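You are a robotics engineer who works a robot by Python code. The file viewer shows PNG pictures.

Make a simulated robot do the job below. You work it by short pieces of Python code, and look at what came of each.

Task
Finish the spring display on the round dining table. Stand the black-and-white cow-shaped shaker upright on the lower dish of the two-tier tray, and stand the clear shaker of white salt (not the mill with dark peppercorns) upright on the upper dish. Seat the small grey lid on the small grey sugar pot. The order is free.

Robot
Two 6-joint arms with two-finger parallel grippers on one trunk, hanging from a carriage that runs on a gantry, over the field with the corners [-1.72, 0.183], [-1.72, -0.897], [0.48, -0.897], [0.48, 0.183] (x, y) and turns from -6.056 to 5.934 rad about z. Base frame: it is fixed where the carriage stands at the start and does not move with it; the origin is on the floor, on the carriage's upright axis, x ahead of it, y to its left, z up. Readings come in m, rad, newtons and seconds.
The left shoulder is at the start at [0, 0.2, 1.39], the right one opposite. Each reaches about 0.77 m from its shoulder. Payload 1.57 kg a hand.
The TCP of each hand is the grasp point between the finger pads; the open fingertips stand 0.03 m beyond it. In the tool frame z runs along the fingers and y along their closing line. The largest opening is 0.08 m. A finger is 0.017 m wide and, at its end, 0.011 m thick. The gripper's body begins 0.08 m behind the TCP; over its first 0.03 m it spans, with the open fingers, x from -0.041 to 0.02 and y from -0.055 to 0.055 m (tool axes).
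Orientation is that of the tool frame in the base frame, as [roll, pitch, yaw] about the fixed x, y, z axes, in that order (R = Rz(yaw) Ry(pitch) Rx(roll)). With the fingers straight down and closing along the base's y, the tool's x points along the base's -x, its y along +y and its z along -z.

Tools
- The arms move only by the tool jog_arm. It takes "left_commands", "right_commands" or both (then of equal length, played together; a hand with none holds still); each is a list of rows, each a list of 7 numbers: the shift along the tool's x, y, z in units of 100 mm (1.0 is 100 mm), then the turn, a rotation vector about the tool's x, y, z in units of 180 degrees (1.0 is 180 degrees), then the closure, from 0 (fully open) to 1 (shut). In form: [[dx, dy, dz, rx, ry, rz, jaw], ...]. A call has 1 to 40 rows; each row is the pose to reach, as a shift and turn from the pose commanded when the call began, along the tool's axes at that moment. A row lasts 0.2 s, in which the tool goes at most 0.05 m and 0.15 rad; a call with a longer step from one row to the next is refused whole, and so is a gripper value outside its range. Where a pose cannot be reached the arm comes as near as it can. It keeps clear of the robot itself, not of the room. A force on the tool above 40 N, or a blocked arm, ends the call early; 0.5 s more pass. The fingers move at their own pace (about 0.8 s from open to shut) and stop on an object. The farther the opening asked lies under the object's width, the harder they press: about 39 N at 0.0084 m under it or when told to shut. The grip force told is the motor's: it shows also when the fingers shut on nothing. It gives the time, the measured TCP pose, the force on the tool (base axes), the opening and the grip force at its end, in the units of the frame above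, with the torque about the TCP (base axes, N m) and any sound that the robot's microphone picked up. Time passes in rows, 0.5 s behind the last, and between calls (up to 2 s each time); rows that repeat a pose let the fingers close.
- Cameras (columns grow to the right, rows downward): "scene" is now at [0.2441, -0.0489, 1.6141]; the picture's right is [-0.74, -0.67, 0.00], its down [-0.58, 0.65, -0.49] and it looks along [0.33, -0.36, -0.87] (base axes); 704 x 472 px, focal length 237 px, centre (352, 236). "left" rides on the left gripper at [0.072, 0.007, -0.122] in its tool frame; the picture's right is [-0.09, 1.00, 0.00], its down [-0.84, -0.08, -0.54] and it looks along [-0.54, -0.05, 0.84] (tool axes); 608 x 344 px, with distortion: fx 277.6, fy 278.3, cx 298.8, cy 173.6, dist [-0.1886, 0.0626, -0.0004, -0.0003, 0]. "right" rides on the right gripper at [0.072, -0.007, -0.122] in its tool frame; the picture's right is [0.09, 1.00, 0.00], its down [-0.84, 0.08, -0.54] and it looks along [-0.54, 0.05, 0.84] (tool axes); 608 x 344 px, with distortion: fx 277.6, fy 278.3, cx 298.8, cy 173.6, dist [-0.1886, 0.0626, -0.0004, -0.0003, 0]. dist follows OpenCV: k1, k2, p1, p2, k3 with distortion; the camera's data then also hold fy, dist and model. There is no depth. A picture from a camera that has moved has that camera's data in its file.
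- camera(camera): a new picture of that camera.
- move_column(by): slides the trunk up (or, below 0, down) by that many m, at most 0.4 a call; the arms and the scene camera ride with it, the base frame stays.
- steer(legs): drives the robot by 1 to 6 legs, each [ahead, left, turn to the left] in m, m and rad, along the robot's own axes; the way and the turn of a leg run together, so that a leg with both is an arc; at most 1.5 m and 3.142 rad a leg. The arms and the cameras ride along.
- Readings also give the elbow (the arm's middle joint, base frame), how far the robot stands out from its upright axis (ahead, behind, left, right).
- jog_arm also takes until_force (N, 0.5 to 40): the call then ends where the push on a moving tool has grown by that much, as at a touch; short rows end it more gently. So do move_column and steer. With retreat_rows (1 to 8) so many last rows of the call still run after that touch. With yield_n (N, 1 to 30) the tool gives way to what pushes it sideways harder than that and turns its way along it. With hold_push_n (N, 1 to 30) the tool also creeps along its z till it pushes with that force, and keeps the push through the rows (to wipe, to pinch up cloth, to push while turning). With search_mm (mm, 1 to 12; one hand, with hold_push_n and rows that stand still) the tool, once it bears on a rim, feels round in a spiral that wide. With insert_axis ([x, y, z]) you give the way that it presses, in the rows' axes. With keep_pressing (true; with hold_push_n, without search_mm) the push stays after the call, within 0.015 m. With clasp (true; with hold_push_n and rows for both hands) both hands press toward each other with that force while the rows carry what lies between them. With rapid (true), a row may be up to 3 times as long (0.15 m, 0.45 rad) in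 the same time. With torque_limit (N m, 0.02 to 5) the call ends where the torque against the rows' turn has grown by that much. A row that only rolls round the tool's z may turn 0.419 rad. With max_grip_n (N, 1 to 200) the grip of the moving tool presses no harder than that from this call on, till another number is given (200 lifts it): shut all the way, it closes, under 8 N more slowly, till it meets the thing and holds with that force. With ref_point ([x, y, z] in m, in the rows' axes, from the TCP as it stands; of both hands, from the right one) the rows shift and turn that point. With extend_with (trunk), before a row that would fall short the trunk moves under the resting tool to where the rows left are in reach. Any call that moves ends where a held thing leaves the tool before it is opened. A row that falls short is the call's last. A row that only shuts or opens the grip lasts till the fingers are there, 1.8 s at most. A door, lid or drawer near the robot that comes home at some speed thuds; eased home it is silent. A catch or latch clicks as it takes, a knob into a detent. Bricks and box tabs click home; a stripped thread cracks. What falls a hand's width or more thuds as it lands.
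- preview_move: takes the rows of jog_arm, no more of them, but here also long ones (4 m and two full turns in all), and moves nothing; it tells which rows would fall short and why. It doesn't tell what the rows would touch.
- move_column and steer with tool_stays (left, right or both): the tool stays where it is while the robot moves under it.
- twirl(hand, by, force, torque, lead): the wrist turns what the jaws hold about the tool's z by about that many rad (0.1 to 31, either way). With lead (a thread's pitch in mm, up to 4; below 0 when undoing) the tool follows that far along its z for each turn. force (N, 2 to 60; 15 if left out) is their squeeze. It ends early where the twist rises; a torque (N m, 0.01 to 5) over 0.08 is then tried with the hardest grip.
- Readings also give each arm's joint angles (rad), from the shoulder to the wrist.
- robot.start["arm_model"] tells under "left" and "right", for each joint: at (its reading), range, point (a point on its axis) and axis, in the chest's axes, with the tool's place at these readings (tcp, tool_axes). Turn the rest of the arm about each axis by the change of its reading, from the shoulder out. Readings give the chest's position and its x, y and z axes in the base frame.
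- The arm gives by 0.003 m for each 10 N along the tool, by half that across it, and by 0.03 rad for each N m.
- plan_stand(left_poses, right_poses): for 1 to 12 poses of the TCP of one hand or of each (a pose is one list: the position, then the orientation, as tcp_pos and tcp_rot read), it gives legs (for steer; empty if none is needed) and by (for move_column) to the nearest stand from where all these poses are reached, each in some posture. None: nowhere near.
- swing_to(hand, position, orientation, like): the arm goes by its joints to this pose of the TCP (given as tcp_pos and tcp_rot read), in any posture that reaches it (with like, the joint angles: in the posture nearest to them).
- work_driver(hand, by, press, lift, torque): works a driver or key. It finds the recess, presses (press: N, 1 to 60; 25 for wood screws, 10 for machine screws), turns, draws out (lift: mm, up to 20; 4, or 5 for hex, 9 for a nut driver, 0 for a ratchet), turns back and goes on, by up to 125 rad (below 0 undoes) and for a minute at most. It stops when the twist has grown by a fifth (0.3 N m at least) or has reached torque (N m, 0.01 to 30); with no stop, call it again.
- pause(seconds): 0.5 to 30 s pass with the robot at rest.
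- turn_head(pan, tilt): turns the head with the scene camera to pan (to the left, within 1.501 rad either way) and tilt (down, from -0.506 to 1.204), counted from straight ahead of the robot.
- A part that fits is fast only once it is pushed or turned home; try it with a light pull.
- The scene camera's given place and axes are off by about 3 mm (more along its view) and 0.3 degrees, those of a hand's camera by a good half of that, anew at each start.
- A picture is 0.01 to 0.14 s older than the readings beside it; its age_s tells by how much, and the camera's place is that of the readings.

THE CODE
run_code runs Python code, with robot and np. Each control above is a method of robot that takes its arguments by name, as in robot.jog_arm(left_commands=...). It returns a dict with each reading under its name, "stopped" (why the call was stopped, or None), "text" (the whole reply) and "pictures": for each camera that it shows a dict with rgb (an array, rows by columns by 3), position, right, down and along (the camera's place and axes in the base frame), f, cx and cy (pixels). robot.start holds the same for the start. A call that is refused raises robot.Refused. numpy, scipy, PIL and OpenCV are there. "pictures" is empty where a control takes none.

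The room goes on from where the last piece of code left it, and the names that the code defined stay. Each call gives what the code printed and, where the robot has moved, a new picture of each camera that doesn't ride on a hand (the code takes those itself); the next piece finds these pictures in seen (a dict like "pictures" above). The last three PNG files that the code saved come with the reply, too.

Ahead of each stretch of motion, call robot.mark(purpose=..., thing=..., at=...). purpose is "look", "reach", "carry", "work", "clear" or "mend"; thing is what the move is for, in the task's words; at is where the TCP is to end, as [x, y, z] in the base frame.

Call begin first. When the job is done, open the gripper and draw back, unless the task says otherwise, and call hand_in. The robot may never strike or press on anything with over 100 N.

Request:
begin()

```text
The code runs in /workdir/runs/start0.
time: 0.0
left_tcp_pos: [0.5191, 0.2001, 1.0127]
left_tcp_rot: [-3.141, 0.999, -3.141]
left_ft_force: [0.5, -0.2, -0.4]
left_moment: [0.01, -0.02, -0.04]
left_opening: 0.0799
left_grasp_force: 0.2
left_joint angles: [0.0, 0.208, 0.0, 1.648, 0.0, -0.855, 0.0]
left_elbow: [0.0942, 0.199, 1.0992]
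right_tcp_pos: [0.5189, -0.2001, 1.0399]
right_tcp_rot: [-3.141, 1.004, -3.14]
right_ft_force: [-0.1, 0.1, 0.1]
right_moment: [0.03, -0.02, 0.0]
right_opening: 0.08
right_grasp_force: 0.0
right_joint angles: [0.0, 0.225, 0.0, 1.738, 0.0, -0.96, 0.0]
right_elbow: [0.0981, -0.2015, 1.1037]
trunk travel left (down, up): [-0.55, 0.086]
robot x, y, heading: [-0.0028, -0.0003, -0.001]
stands out: [0.55, 0.094, 0.263, 0.263]
chest position: [-0.0004, -0.0003, 1.3903]
chest axes: [[1.0, 0.0, 0.0], [0.0, 1.0, 0.0], [0.0, 0.0, 1.0]]
head pan, tilt: [-0.838, 1.059]
at 0 s; pictures: scene
```

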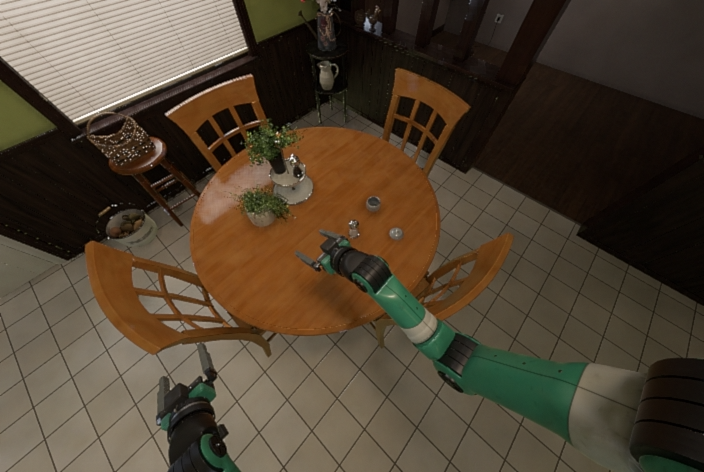

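```python
import cv2
from PIL import Image
s=robot.start
print(s.keys())
p=s['pictures']['scene']
print({k:v for k,v in p.items() if k!='rgb'})
print(s['arm_model'])
def crop(p,x0,y0,x1,y1,sc,name):
    im=Image.fromarray(np.array(p['rgb']).astype(np.uint8)).crop((x0,y0,x1,y1))
    im=im.resize((int((x1-x0)*sc),int((y1-y0)*sc)),Image.LANCZOS); im.save(name)
crop(p,220,100,440,280,5,'a.png')
for c in ['left','right']:
    r=robot.camera(camera=c); q=r['pictures'][c]
    print({k:v for k,v in q.items() if k!='rgb'})
    crop(q,0,0,608,344,2,c+'.png')
```

```text
dict_keys(['stopped', 'text', 'time', 'left_tcp_pos', 'left_tcp_rot', 'left_ft_force', 'left_moment', 'left_opening', 'left_grasp_force', 'left_joint angles', 'left_elbow', 'right_tcp_pos', 'right_tcp_rot', 'right_ft_force', 'right_moment', 'right_opening', 'right_grasp_force', 'right_joint angles', 'right_elbow', 'trunk travel left (down, up)', 'robot x, y, heading', 'stands out', 'chest position', 'chest axes', 'head pan, tilt', 'pictures', 'arm_model'])
{'position': array([ 0.2441, -0.0489,  1.6141]), 'right': array([-0.7428, -0.6695,  0.    ]), 'down': array([-0.5838,  0.6477, -0.4896]), 'along': array([ 0.3278, -0.3637, -0.8719]), 'f': 237.4, 'cx': 352.0, 'cy': 236.0, 'age_s': 0.035}
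{'left': {'at': [0.0, 0.20769, 0.0, 1.64777, 0.0, -0.85556, 0.0], 'range': [[-1.8675, 1.8675], [-1.15192, 2.16421], [0.0, 0.0], [0.03491, 2.56563], [-2.86234, 2.86234], [-0.95993, 2.00713], [-3.00197, 3.00197]], 'point': [[0.0, 0.1996, 0.0952], [0.0, 0.1996, 0.0], [0.0187, 0.1996, -0.0889], [0.0952, 0.1996, -0.2895], [0.1767, 0.1996, -0.3004], [0.3302, 0.1996, -0.2555], [0.3891, 0.1996, -0.2934]], 'axis': [[0.0, 0.0, 1.0], [0.0, -1.0, 0.0], [0.0, 0.0, 0.0], [0.0, -1.0, 0.0], [-0.9598, 0.0, -0.2808], [0.0, -1.0, 0.0], [-0.8415, 0.0, 0.5403]], 'slides': [False, False, False, False, False, False, False], 'tcp': [0.5195, 0.1996, -0.3771], 'tool_axes': [[-0.5403, 0.0, -0.8415], [0.0, 1.0, 0.0], [0.8415, 0.0, -0.5403]]}, 'right': {'at': [0.0, 0.22427, 0.0, 1.73905, -0.00017, -0.95993, 0.00017], 'range': [[-1.8675, 1.8675], [-1.15192, 2.16421], [0.0, 0.0], [0.03491, 2.56563], [-2.86234, 2.86234], [-0.95993, 2.00713], [-3.00197, 3.00197]], 'point': [[0.0, -0.1996, 0.0952], [0.0, -0.1996, 0.0], [0.0202, -0.1996, -0.0886], [0.1, -0.1996, -0.2879], [0.1822, -0.1996, -0.29], [0.33, -0.1996, -0.2288], [0.389, -0.1996, -0.2664]], 'axis': [[0.0, 0.0, -1.0], [0.0, -1.0, 0.0], [0.0, 0.0, 0.0], [0.0, -1.0, 0.0], [0.9239, 0.0, 0.3826], [-0.0001, -1.0, 0.0002], [0.8433, -0.0002, -0.5374]], 'slides': [False, False, False, False, False, False, False], 'tcp': [0.5197, -0.1996, -0.3497], 'tool_axes': [[-0.5374, 0.0, -0.8433], [0.0002, 1.0, 0.0], [0.8433, -0.0002, -0.5374]]}}
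{'position': array([0.3783, 0.2061, 1.0181]), 'right': array([0.0496, 0.9956, 0.0783]), 'down': array([-0.0035, -0.0782,  0.9969]), 'along': array([ 9.988e-01, -4.960e-02, -4.000e-04]), 'f': 277.6, 'cx': 298.8, 'cy': 173.6, 'fy': 278.3, 'dist': array([-0.1886,  0.0626, -0.0004, -0.0003,  0.    ]), 'model': 'radial', 'age_s': 0.036}
{'position': array([ 0.377 , -0.2056,  1.0452]), 'right': array([-0.0493,  0.9958, -0.0774]), 'down': array([-0.0059,  0.0771,  0.997 ]), 'along': array([0.9988, 0.0497, 0.0021]), 'f': 277.6, 'cx': 298.8, 'cy': 173.6, 'fy': 278.3, 'dist': array([-0.1886,  0.0626, -0.0004, -0.0003,  0.    ]), 'model': 'radial', 'age_s': 0.037}
at 0 s; pictures: a.png, left.png, right.png
```

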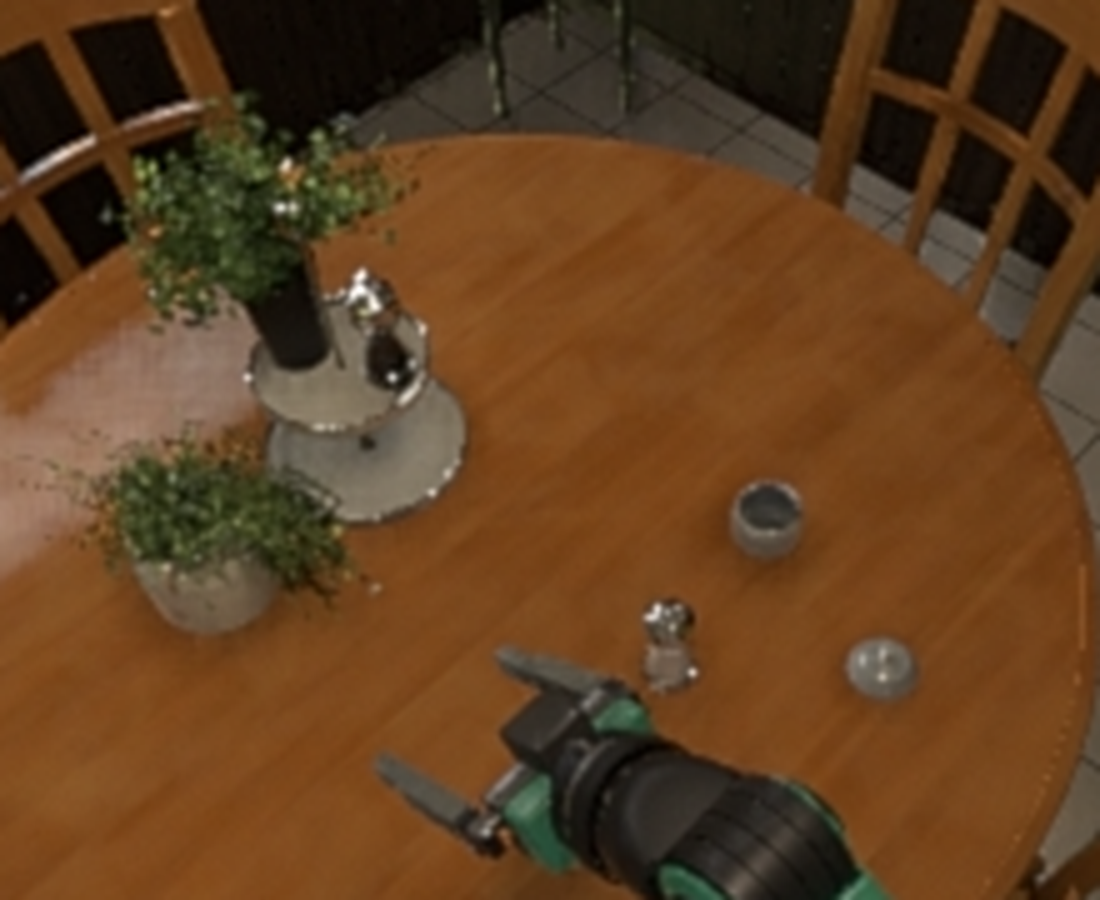

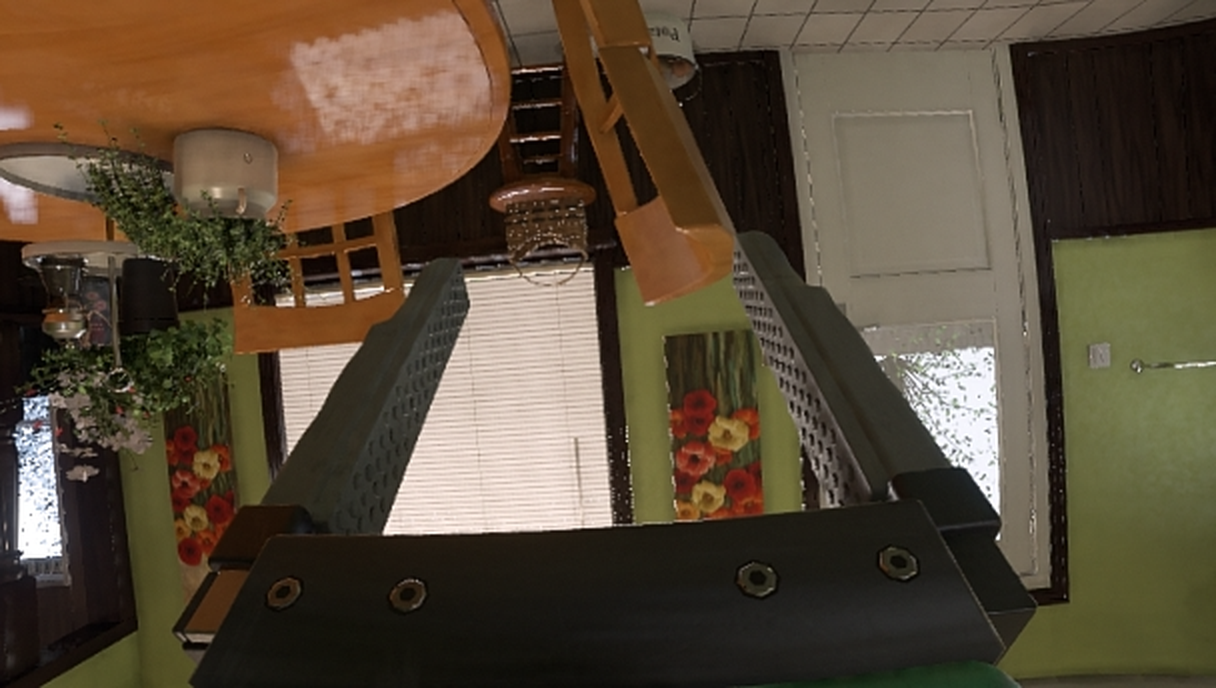

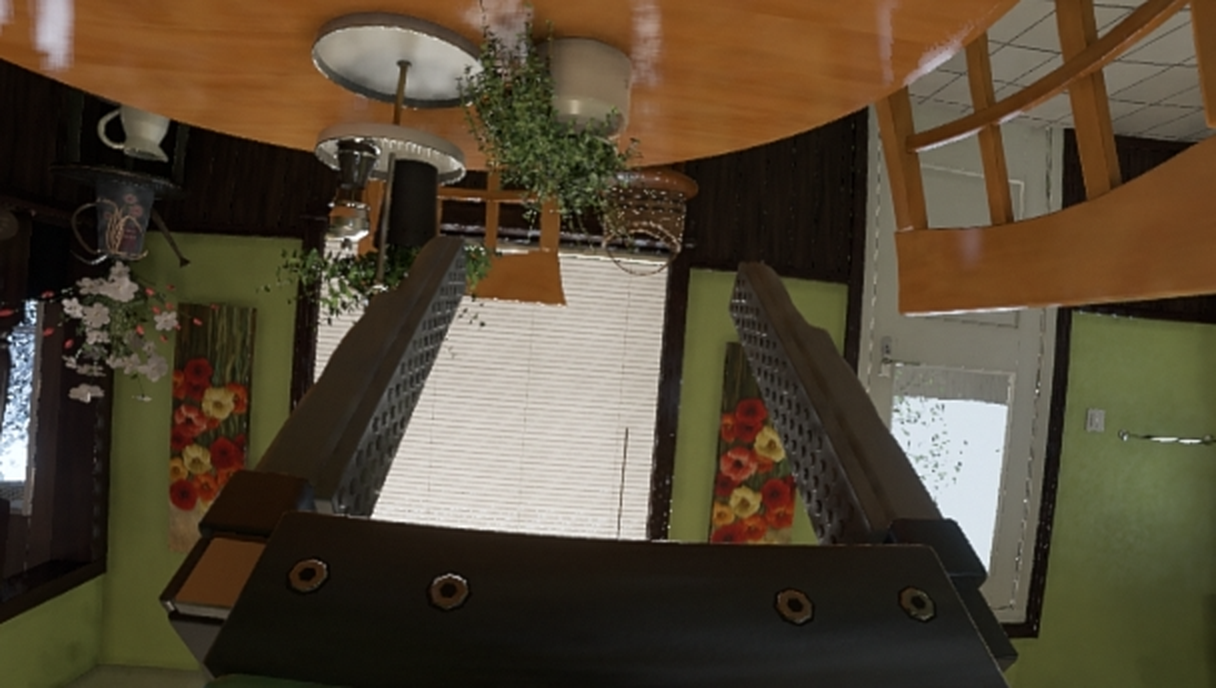

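```python
from scipy.spatial.transform import Rotation as Rot
np.set_printoptions(precision=4,suppress=True)
def Kd(p):
    K=np.array([[p['f'],0,p['cx']],[0,p.get('fy',p['f']),p['cy']],[0,0,1.]])
    return K,np.array(p.get('dist',np.zeros(5)),float)
def Rc(p): return np.array([p['right'],p['down'],p['along']],float).T
def ray(p,u,v):
    K,d=Kd(p)
    x=cv2.undistortPointsIter(np.array([[[u,v]]],float),K,d,None,None,(cv2.TERM_CRITERIA_COUNT|cv2.TERM_CRITERIA_EPS,100,1e-9))[0,0]
    r=Rc(p)@np.array([x[0],x[1],1]); return np.array(p['position'],float),r/np.linalg.norm(r)
def proj(p,P):
    K,d=Kd(p); P=np.atleast_2d(P).astype(float)
    Q=(P-p['position'])@Rc(p)
    return cv2.projectPoints(Q,np.zeros(3),np.zeros(3),K,d)[0][:,0]
def onz(p,u,v,z):
    o,r=ray(p,u,v); return o+r*(z-o[2])/r[2]
def tri(*obs):
    A=np.zeros((3,3));b=np.zeros(3);rs=[ray(*o) for o in obs]
    for o,r in rs:
        M=np.eye(3)-np.outer(r,r);A+=M;b+=M@o
    P=np.linalg.solve(A,b)
    return P,[round(float(np.linalg.norm(np.cross(P-o,r))),4) for o,r in rs]
def cam(c): return robot.camera(camera=c)['pictures'][c]
S0=cam('scene');R0=cam('right');L0=cam('left')
print('rod base',tri((S0,293.4,188.6),(R0,202,31.5)))
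print('mill top',tri((S0,220+368/5,100+285/5),(R0,174,119),(L0,32,168)))
for n,(u,v) in dict(salt=(670,675),pot=(768,535),lid=(882,672),plant=(210,600)).items():
    print(n,onz(S0,220+u/5,100+v/5,0.75))
for u,v in [(191,240),(440,220),(330,126),(300,334),(230,310),(400,295)]:
    print(onz(S0,u,v,0.75))
crop(S0,0,0,704,472,2,'a.png')
```

```text
rod base (array([ 0.9338, -0.4071,  0.7636]), [0.0018, 0.0018])
mill top (array([ 0.8964, -0.4292,  0.9592]), [0.003, 0.003, 0.0016])
salt [ 0.566  -0.4185  0.75  ]
pot [ 0.5969 -0.5849  0.75  ]
lid [ 0.4359 -0.5396  0.75  ]
plant [ 0.9123 -0.2071  0.75  ]
[1.0508 0.0505 0.75  ]
[ 0.3387 -0.7241  0.75  ]
[ 1.1378 -0.855   0.75  ]
[ 0.4448 -0.0084  0.75  ]
[0.689  0.1048 0.75  ]
[ 0.2724 -0.3429  0.75  ]
at 0 s; pictures: a.png
```

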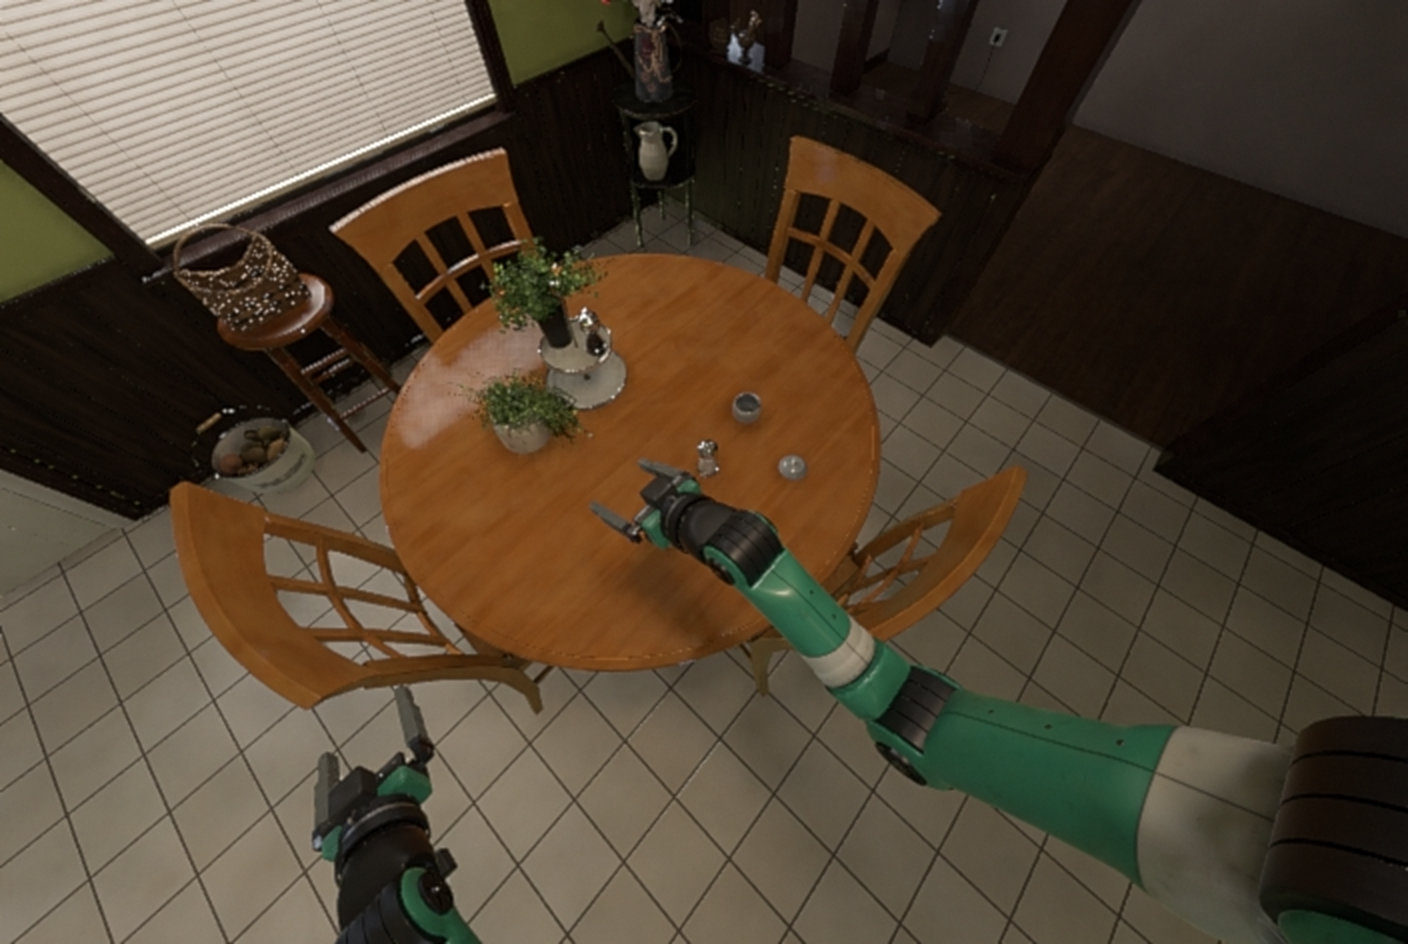

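```python
def camavg(c,n=5):
    ps=[cam(c) for _ in range(n)]
    p=dict(ps[-1]); p['rgb']=np.mean([np.array(q['rgb'],float) for q in ps],0).round().astype(np.uint8); return p
from PIL import ImageDraw
def view(p,x0,y0,x1,y1,sc,name,curves=(),pts=(),gamma=1.0,grid=10):
    a=(255*(np.array(p['rgb'])/255.)**gamma).astype(np.uint8)
    im=Image.fromarray(a).crop((x0,y0,x1,y1)).resize((int((x1-x0)*sc),int((y1-y0)*sc)),Image.BICUBIC)
    d=ImageDraw.Draw(im)
    if grid:
        for x in range((x0//grid+1)*grid,x1,grid):
            d.line([((x-x0)*sc,0),((x-x0)*sc,8)],fill='cyan'); d.text(((x-x0)*sc-8,10),str(x),fill='cyan')
        for y in range((y0//grid+1)*grid,y1,grid):
            d.line([(0,(y-y0)*sc),(8,(y-y0)*sc)],fill='cyan'); d.text((10,(y-y0)*sc-5),str(y),fill='cyan')
    for C in curves:
        uv=(proj(p,C)-[x0,y0])*sc
        for u,v in uv: d.ellipse([u-1,v-1,u+1,v+1],fill='lime')
    for P in pts:
        u,v=(proj(p,P)[0]-[x0,y0])*sc
        d.line([(u-6,v),(u+6,v)],fill='red');d.line([(u,v-6),(u,v+6)],fill='red')
    im.save(name)
def circ(c,r,n=48):
    t=np.linspace(0,2*np.pi,n,endpoint=False); return np.array(c)+r*np.stack([np.cos(t),np.sin(t),0*t],1)
S0=camavg('scene');R0=camavg('right');L0=camavg('left')
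view(S0,235,115,335,225,9,'a.png',gamma=.8)
view(R0,130,0,290,160,6,'b.png',gamma=.8)
view(L0,0,50,160,220,6,'c.png',gamma=.8)
print('chair L far corner',tri((S0,89,244),(R0,450,157),(L0,323,152)))
for u,v in [(153,353),(511,234),(470,300),(445,318)]: print(onz(S0,u,v,0.97))
```

```text
chair L far corner (array([1.0662, 0.2375, 0.9697]), [0.0039, 0.0025, 0.0016])
[0.6276 0.2501 0.97  ]
[ 0.1218 -0.6557  0.97  ]
[ 0.1166 -0.3837  0.97  ]
[ 0.1421 -0.2978  0.97  ]
at 0 s; pictures: a.png, b.png, c.png
```

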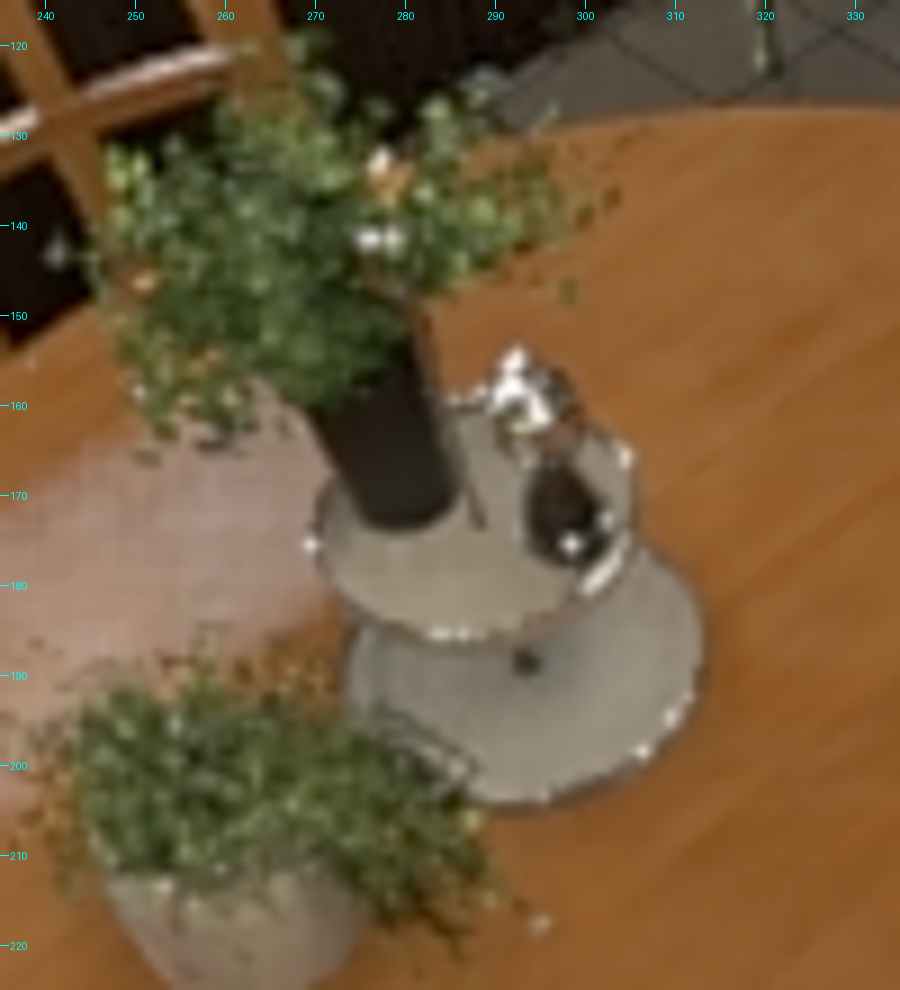

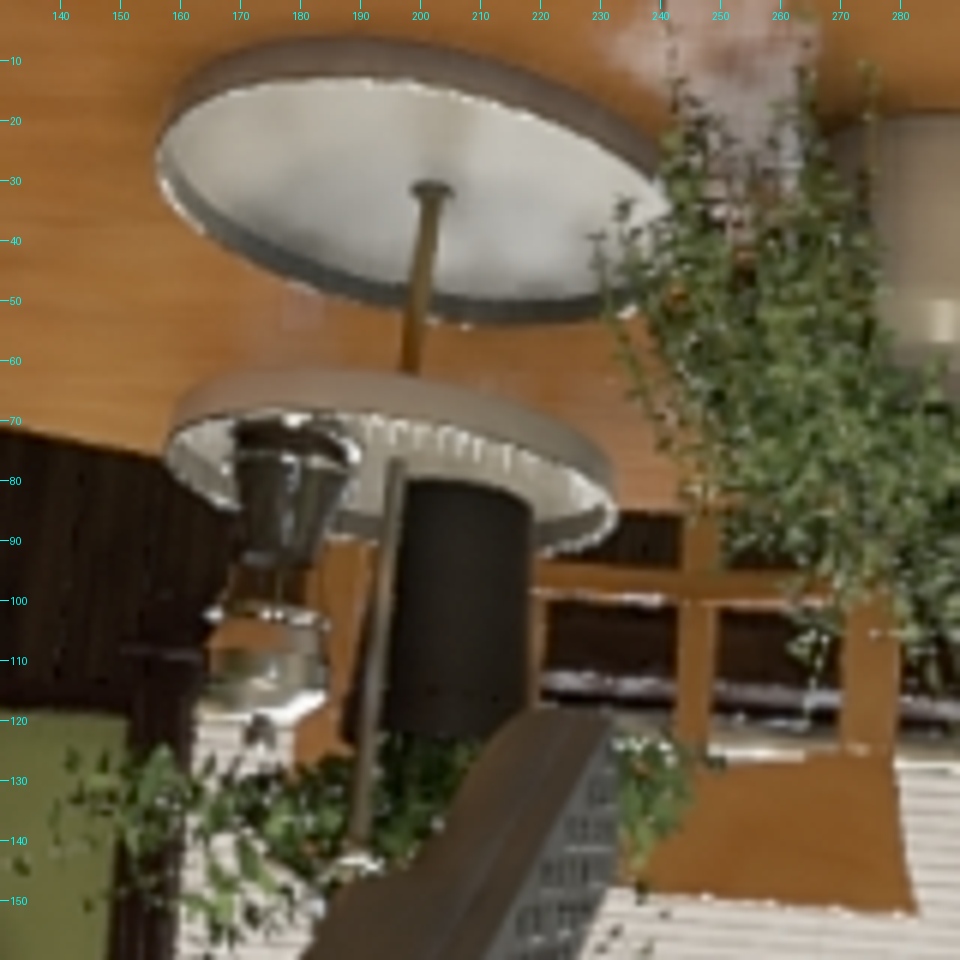

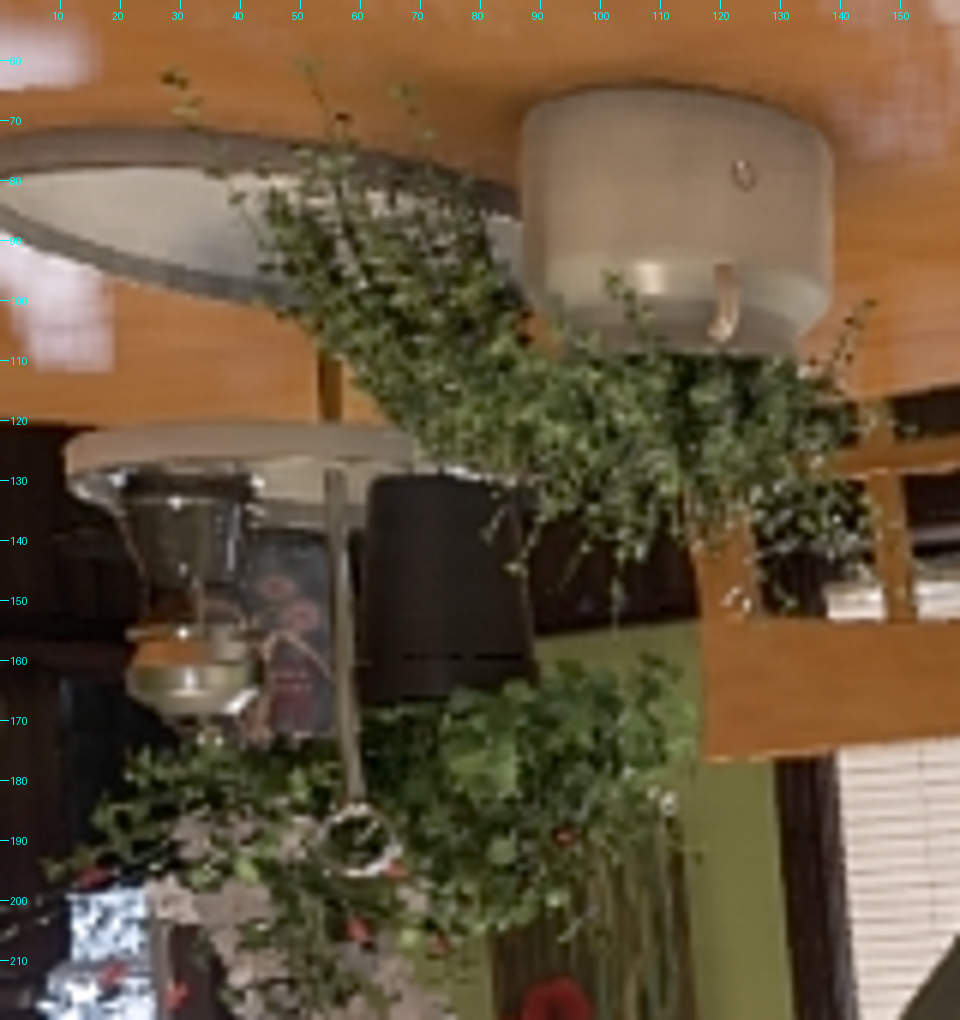

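```python
from scipy.optimize import least_squares
def fitcirc(obs,x0,fix={}):
    # obs: list of (pic,[(u,v)..]); x=[cx,cy,z,r]
    free=[i for i in range(4) if i not in fix]
    def full(y):
        x=np.zeros(4);x[free]=y
        for k in fix:x[k]=fix[k]
        return x
    def f(y):
        x=full(y);res=[]
        for p,uv in obs:
            C=proj(p,circ(x[:3],x[3],360));T=np.roll(C,-1,0)-np.roll(C,1,0);T/=np.linalg.norm(T,axis=1)[:,None]
            for q in uv:
                i=np.argmin(np.linalg.norm(C-q,axis=1));e=np.array(q)-C[i];res.append(e[0]*T[i,1]-e[1]*T[i,0])
        return res
    r=least_squares(f,np.array(x0,float)[free],diff_step=1e-4);return full(r.x),round(float(np.sqrt(np.mean(r.fun**2))),2)
def px(l,x0,y0,sc): return [(x0+u/sc,y0+v/sc) for u,v in l]
lo=fitcirc([(S0,px([(703,650),(675,730),(550,803),(480,805),(345,680),(660,560),(640,762)],235,115,9)),
 (R0,px([(158,165),(200,100),(350,79),(500,107),(620,170),(200,240),(300,290),(460,325),(600,320)],130,0,6)),
 (L0,px([(100,168),(20,172),(30,232),(150,282),(260,305)],0,50,6))],[.93,-.41,.77,.09])
up=fitcirc([(S0,px([(312,545),(360,612),(450,641),(560,620),(625,555),(633,480),(335,470)],235,115,9)),
 (R0,px([(165,452),(200,420),(360,412),(480,435),(580,475),(618,515),(570,552),(200,500),(360,545)],130,0,6)),
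 (L0,px([(68,480),(150,461),(300,457),(100,505),(300,528),(450,470)],0,50,6))],[.93,-.41,.87,.075])
print(lo,up)
print('rod upper',tri((S0,235+481/9,115+527/9),(R0,130+396/6,460/6),(L0,335/6,50+470/6)))
print('mill knob',tri((S0,235+516/9,115+358/9),(R0,130+260/6,742/6),(L0,210/6,50+745/6)))
print('ring bottom',tri((S0,235+380/9,115+238/9),(R0,130+358/6,860/6),(L0,358/6,50+808/6)))
print('vase',tri((R0,130+465/6,620/6),(L0,447/6,50+600/6)))
for z in (0.75,0.755,0.76): 
    P=onz(R0,130+370/6,36/6,z);print(z,np.linalg.norm(P[:2]-lo[0][:2]))
for z in (0.85,0.855,0.86): 
    P=onz(R0,130+350/6,368/6,z);print(z,np.linalg.norm(P[:2]-up[0][:2]))
AM=robot.start['arm_model']
def fk(h,q,allp=False):
    m=AM[h];R=np.eye(3);t=np.zeros(3);pts=[]
    for i in range(7):
        p=np.array(m['point'][i]);a=np.array(m['axis'][i]);pts.append(R@p+t)
        Ri=cv2.Rodrigues(a*(q[i]-m['at'][i]))[0]
        t=R@(p-Ri@p)+t;R=R@Ri
    P=R@np.array(m['tcp'])+t;Rt=R@np.array(m['tool_axes']).T
    return (P,Rt,np.array(pts)) if allp else (P,Rt)
print(fk('right',AM['right']['at']),Rot.from_euler('xyz',s['right_tcp_rot']).as_matrix())
```

```text
(array([ 0.9343, -0.4062,  0.7742,  0.0916]), 1.14) (array([ 0.9295, -0.4032,  0.8757,  0.0764]), 0.65)
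rod upper (array([ 0.9371, -0.4068,  0.8615]), [0.0038, 0.0011, 0.0032])
mill knob (array([ 0.8994, -0.4286,  0.9703]), [0.0027, 0.001, 0.0026])
ring bottom (array([ 0.9586, -0.4176,  1.001 ]), [0.0036, 0.0047, 0.0047])
vase (array([ 0.9725, -0.386 ,  0.9119]), [0.0023, 0.0023])
0.75 0.07464868897958546
0.755 0.08291268728539992
0.76 0.09128667791667686
0.85 0.0445235488667294
0.855 0.05742010054696591
0.86 0.07073670075256498
(array([ 0.5197, -0.1996, -0.3497]), array([[-0.5374,  0.0002,  0.8433],
       [ 0.    ,  1.    , -0.0002],
       [-0.8433,  0.    , -0.5374]])) [[-0.5369 -0.0011  0.8436]
 [-0.0009  1.      0.0008]
 [-0.8436 -0.0003 -0.5369]]
at 0 s; pictures: none, as the robot has not moved
```

```python
def show(r):
    print({k:(np.round(v,4).tolist() if isinstance(v,(list,np.ndarray,float)) else v) for k,v in r.items() if k not in('text','pictures','chest axes','stands out')})
robot.mark(purpose='reach',thing='small grey lid',at=[0.69,-0.65,1.04])
st=robot.steer(legs=[[0.17,-0.45,0]])
print(st['text'])
S1=camavg('scene')
c=proj(S1,[0.55,-0.45,0.78])[0].astype(int);print(c)
view(S1,c[0]-70,c[1]-65,c[0]+70,c[1]+75,7,'a.png',gamma=.8)
```

```text
time: 3.0
left_tcp_pos: [0.6917, -0.2442, 1.0125]
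left_tcp_rot: [-3.141, 1.0, -3.137]
left_ft_force: [0.2, 0.1, -0.9]
left_moment: [0.01, -0.02, 0.0]
left_opening: 0.0799
left_grasp_force: 0.1
left_joint angles: [0.0, 0.208, 0.0, 1.648, 0.0, -0.855, 0.0]
left_elbow: [0.2675, -0.2477, 1.0993]
right_tcp_pos: [0.6917, -0.6451, 1.0404]
right_tcp_rot: [-3.141, 1.002, -3.139]
right_ft_force: [-1.8, 0.7, -0.1]
right_moment: [0.05, -0.03, -0.01]
right_opening: 0.08
right_grasp_force: 0.0
right_joint angles: [0.0, 0.225, 0.0, 1.738, 0.0, -0.96, 0.0]
right_elbow: [0.2733, -0.6451, 1.1018]
trunk travel left (down, up): [-0.55, 0.086]
robot x, y, heading: [0.1737, -0.4479, 0.001]
stands out: [0.55, 0.094, 0.263, 0.263]
chest position: [0.1732, -0.447, 1.3905]
chest axes: [[1.0, 0.0029, 0.0], [-0.0029, 1.0, 0.0], [0.0, 0.0, 1.0]]
head pan, tilt: [-0.838, 1.059]
[311 348]
at 3 s; pictures: scene, a.png
```

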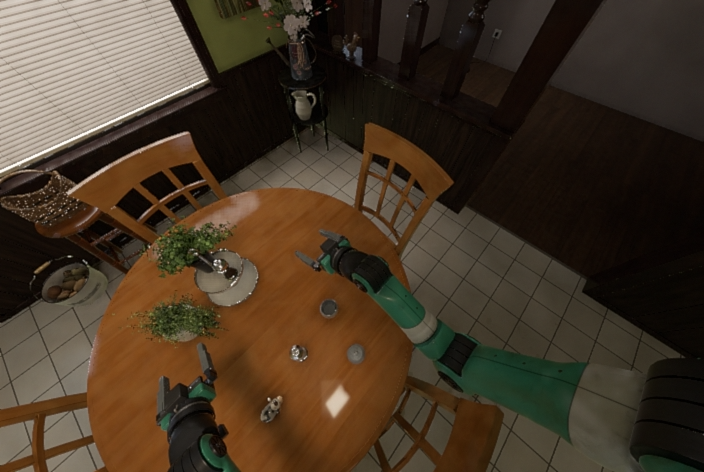

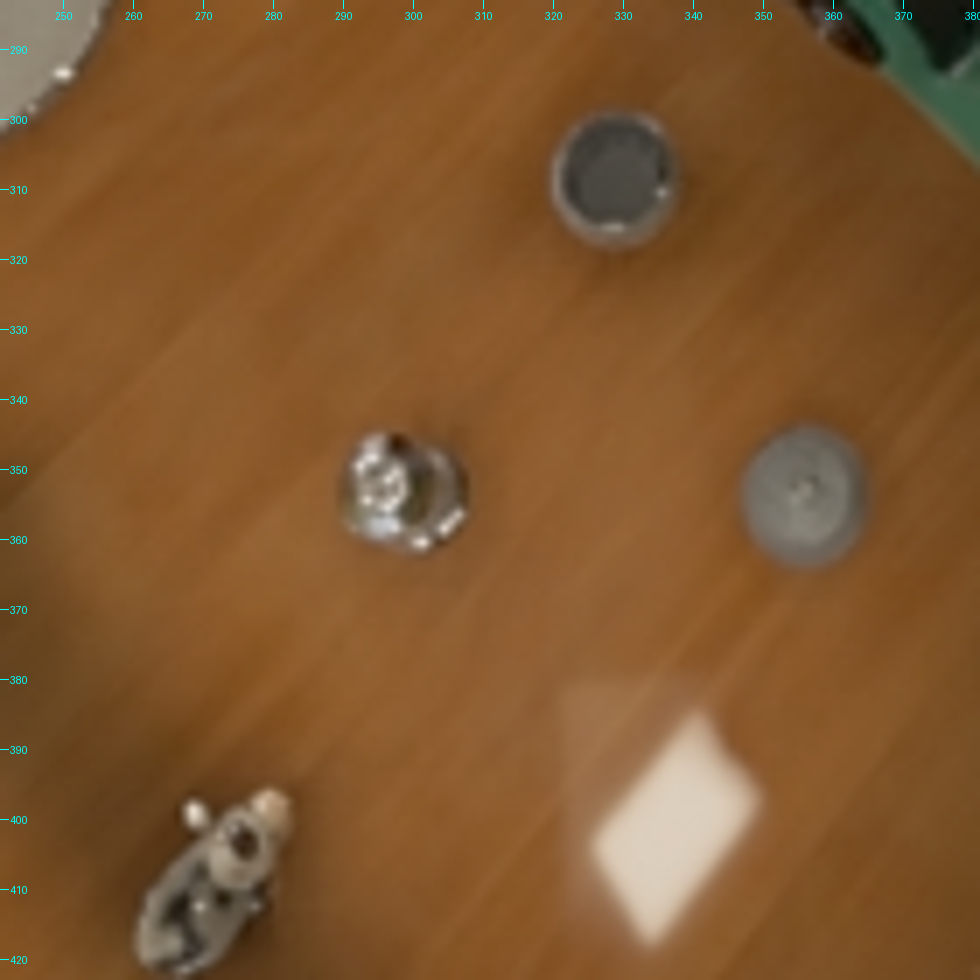

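```python
R1=camavg('right');L1=camavg('left')
def ortho(p,c,half,z,n=500):
    # top view: up=+x, left=+y
    g=np.linspace(half,-half,n);X,Y=np.meshgrid(g+c[0],g+c[1],indexing='ij')
    uv=proj(p,np.stack([X.ravel(),Y.ravel(),np.full(n*n,z)],1)).astype(np.float32)-.5
    return cv2.remap(np.array(p['rgb'],np.uint8),uv[:,0].reshape(n,n),uv[:,1].reshape(n,n),cv2.INTER_CUBIC)
def tile(items,name,half=20,sc=12,gamma=.8,cols=3):
    ims=[]
    for p,P in items:
        c=proj(p,P)[0].astype(int);view(p,c[0]-half,c[1]-half,c[0]+half,c[1]+half,sc,'/tmp/t.bmp',gamma=gamma,grid=5 if sc>8 else 10);ims.append(Image.open('/tmp/t.bmp').copy());print(c-half)
    w=ims[0].size[0];o=Image.new('RGB',(w*cols,w*((len(ims)+cols-1)//cols)))
    for i,im in enumerate(ims):o.paste(im,(w*(i%cols),w*(i//cols)))
    o.save(name)
cw=onz(S1,271,409,0.79);print(cw,onz(S1,280.5,396,0.81),onz(S1,263,421,0.79),S1['position'])
tile([(S1,cw),(S1,[.566,-.418,.8]),(S0,[.566,-.418,.8]),(S0,[.59,-.57,.78]),(S0,[.436,-.535,.76]),(S1,[.59,-.57,.78])],'a.png')
view(L1,0,0,608,344,2,'b.png',grid=50);view(R1,0,0,608,344,2,'c.png',grid=50)
```

```text
[ 0.5203 -0.2675  0.79  ] [ 0.5217 -0.3097  0.81  ] [ 0.5152 -0.2356  0.79  ] [ 0.4165 -0.4937  1.6141]
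[251 389]
[279 332]
[334 208]
[353 185]
[376 213]
[309 291]
at 3 s; pictures: a.png, b.png, c.png
```

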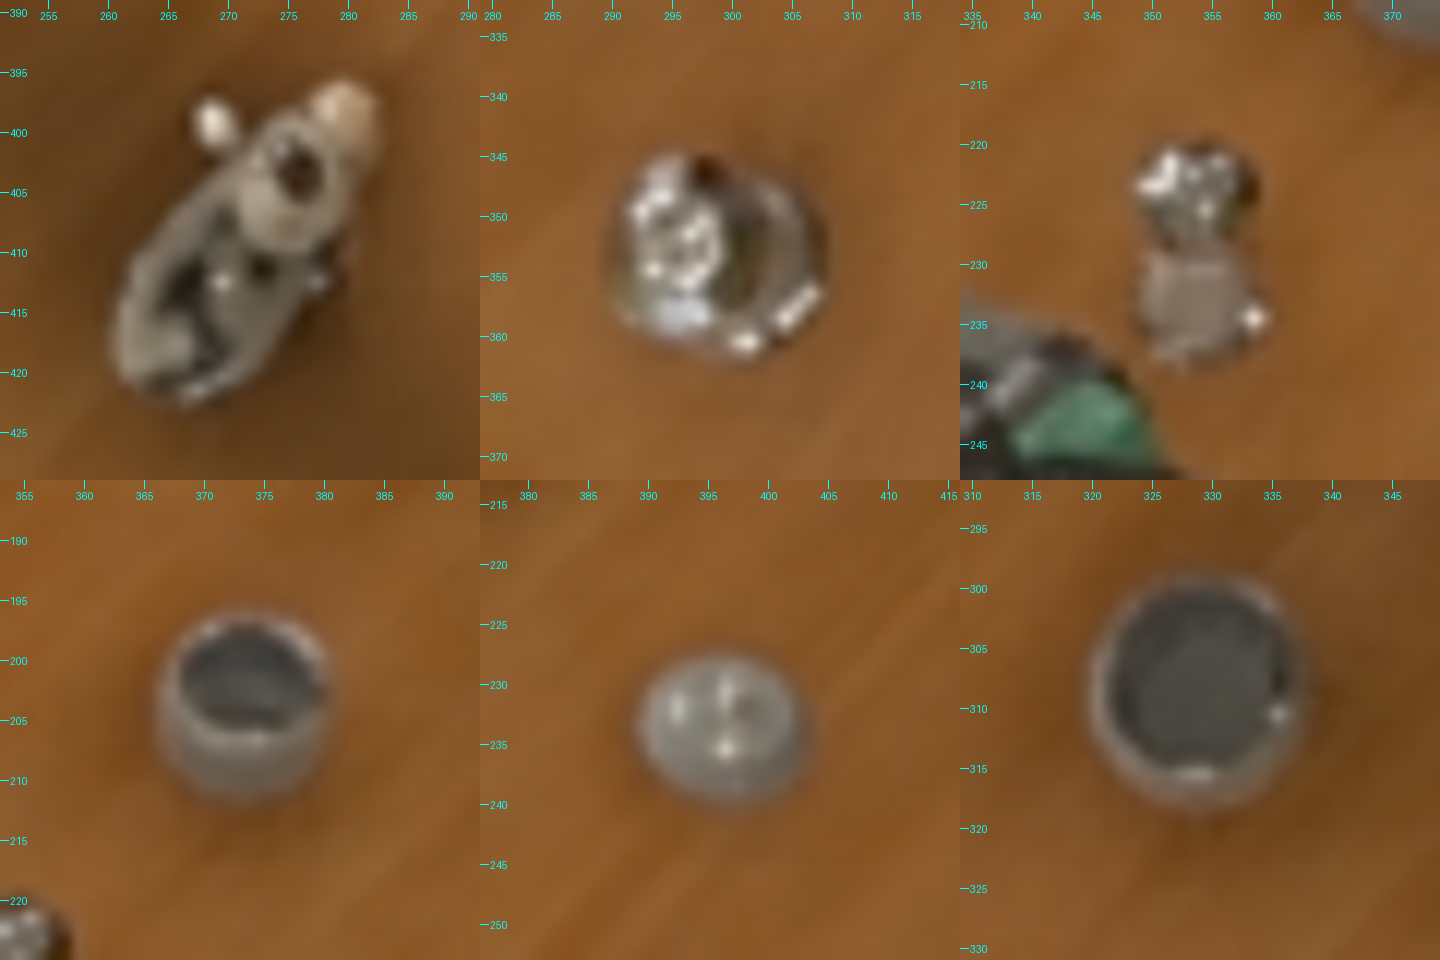

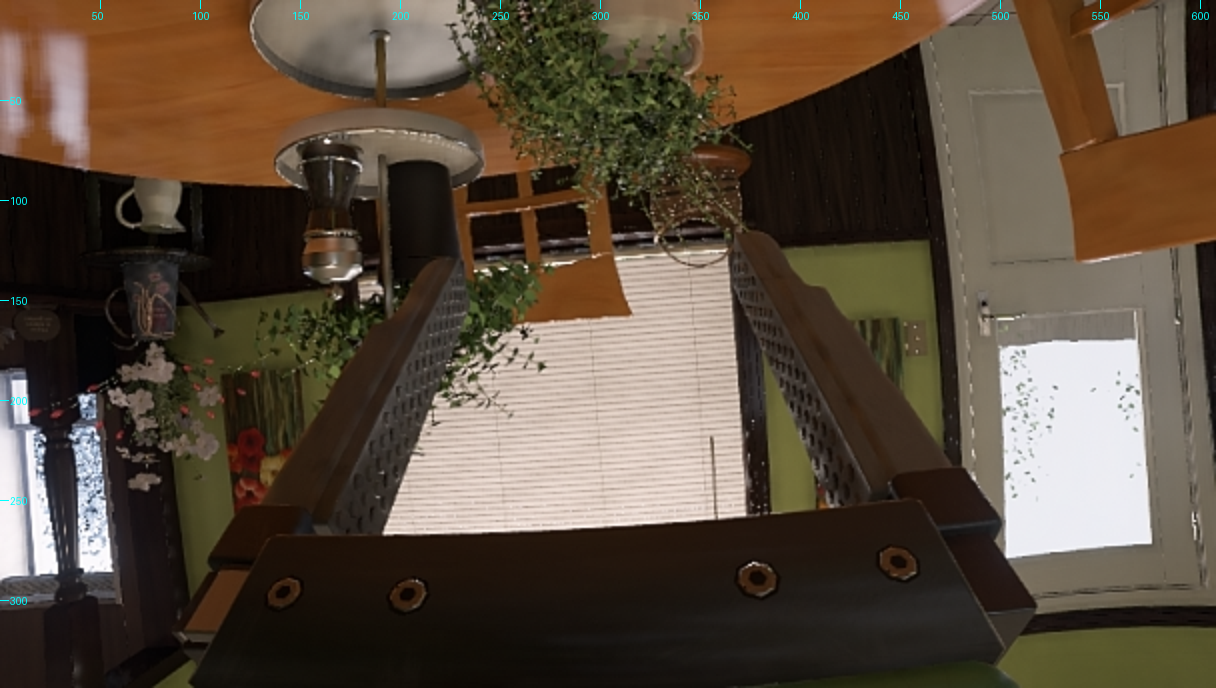

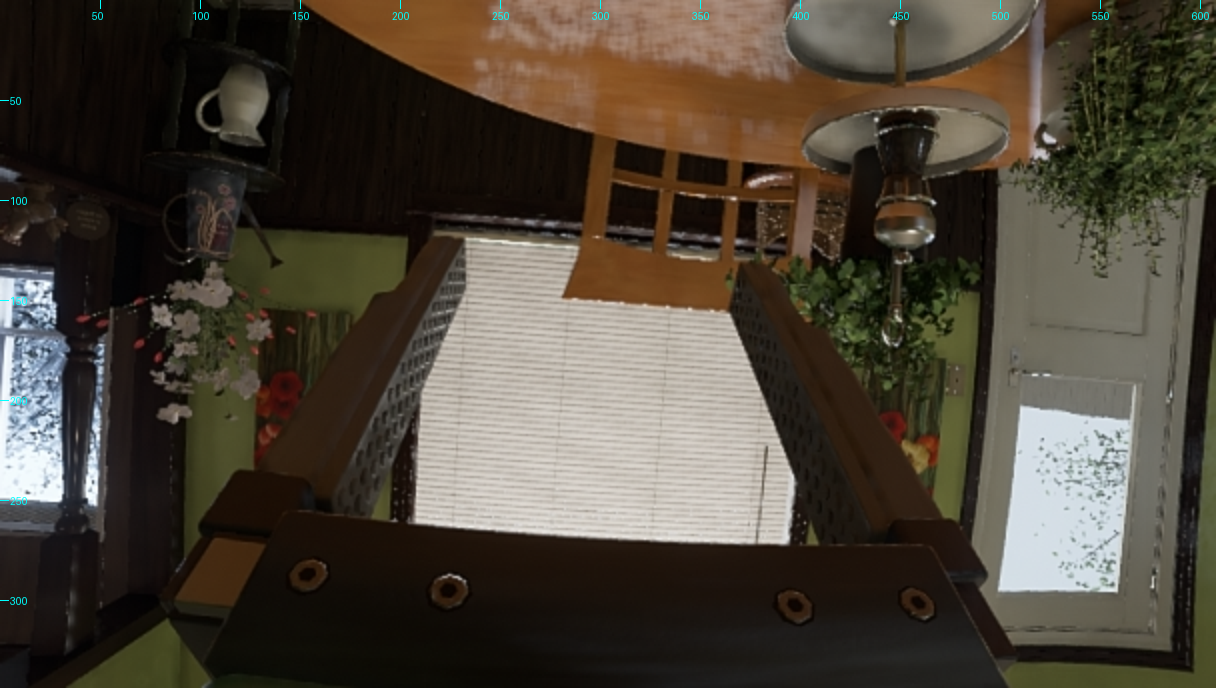

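```python
view(S1,170,220,270,320,9,'a.png',gamma=.8)
view(R1,380,0,540,180,6,'b.png',gamma=.8)
view(L1,110,0,270,170,6,'c.png',gamma=.8)
print('pot rim',tri((S0,373.6,201.5),(S1,329.0,307.4)))
print('lid',tri((S0,396.4,233.6),(S1,356.0,353.8)))
print('salt top',tri((S0,353.7,222.8),(S1,295.6,352.2)))
```

```text
pot rim (array([ 0.5954, -0.5764,  0.7997]), [0.0004, 0.0004])
lid (array([ 0.4356, -0.5347,  0.7638]), [0.0005, 0.0005])
salt top (array([ 0.5666, -0.4159,  0.8476]), [0.0004, 0.0004])
at 3 s; pictures: a.png, b.png, c.png
```

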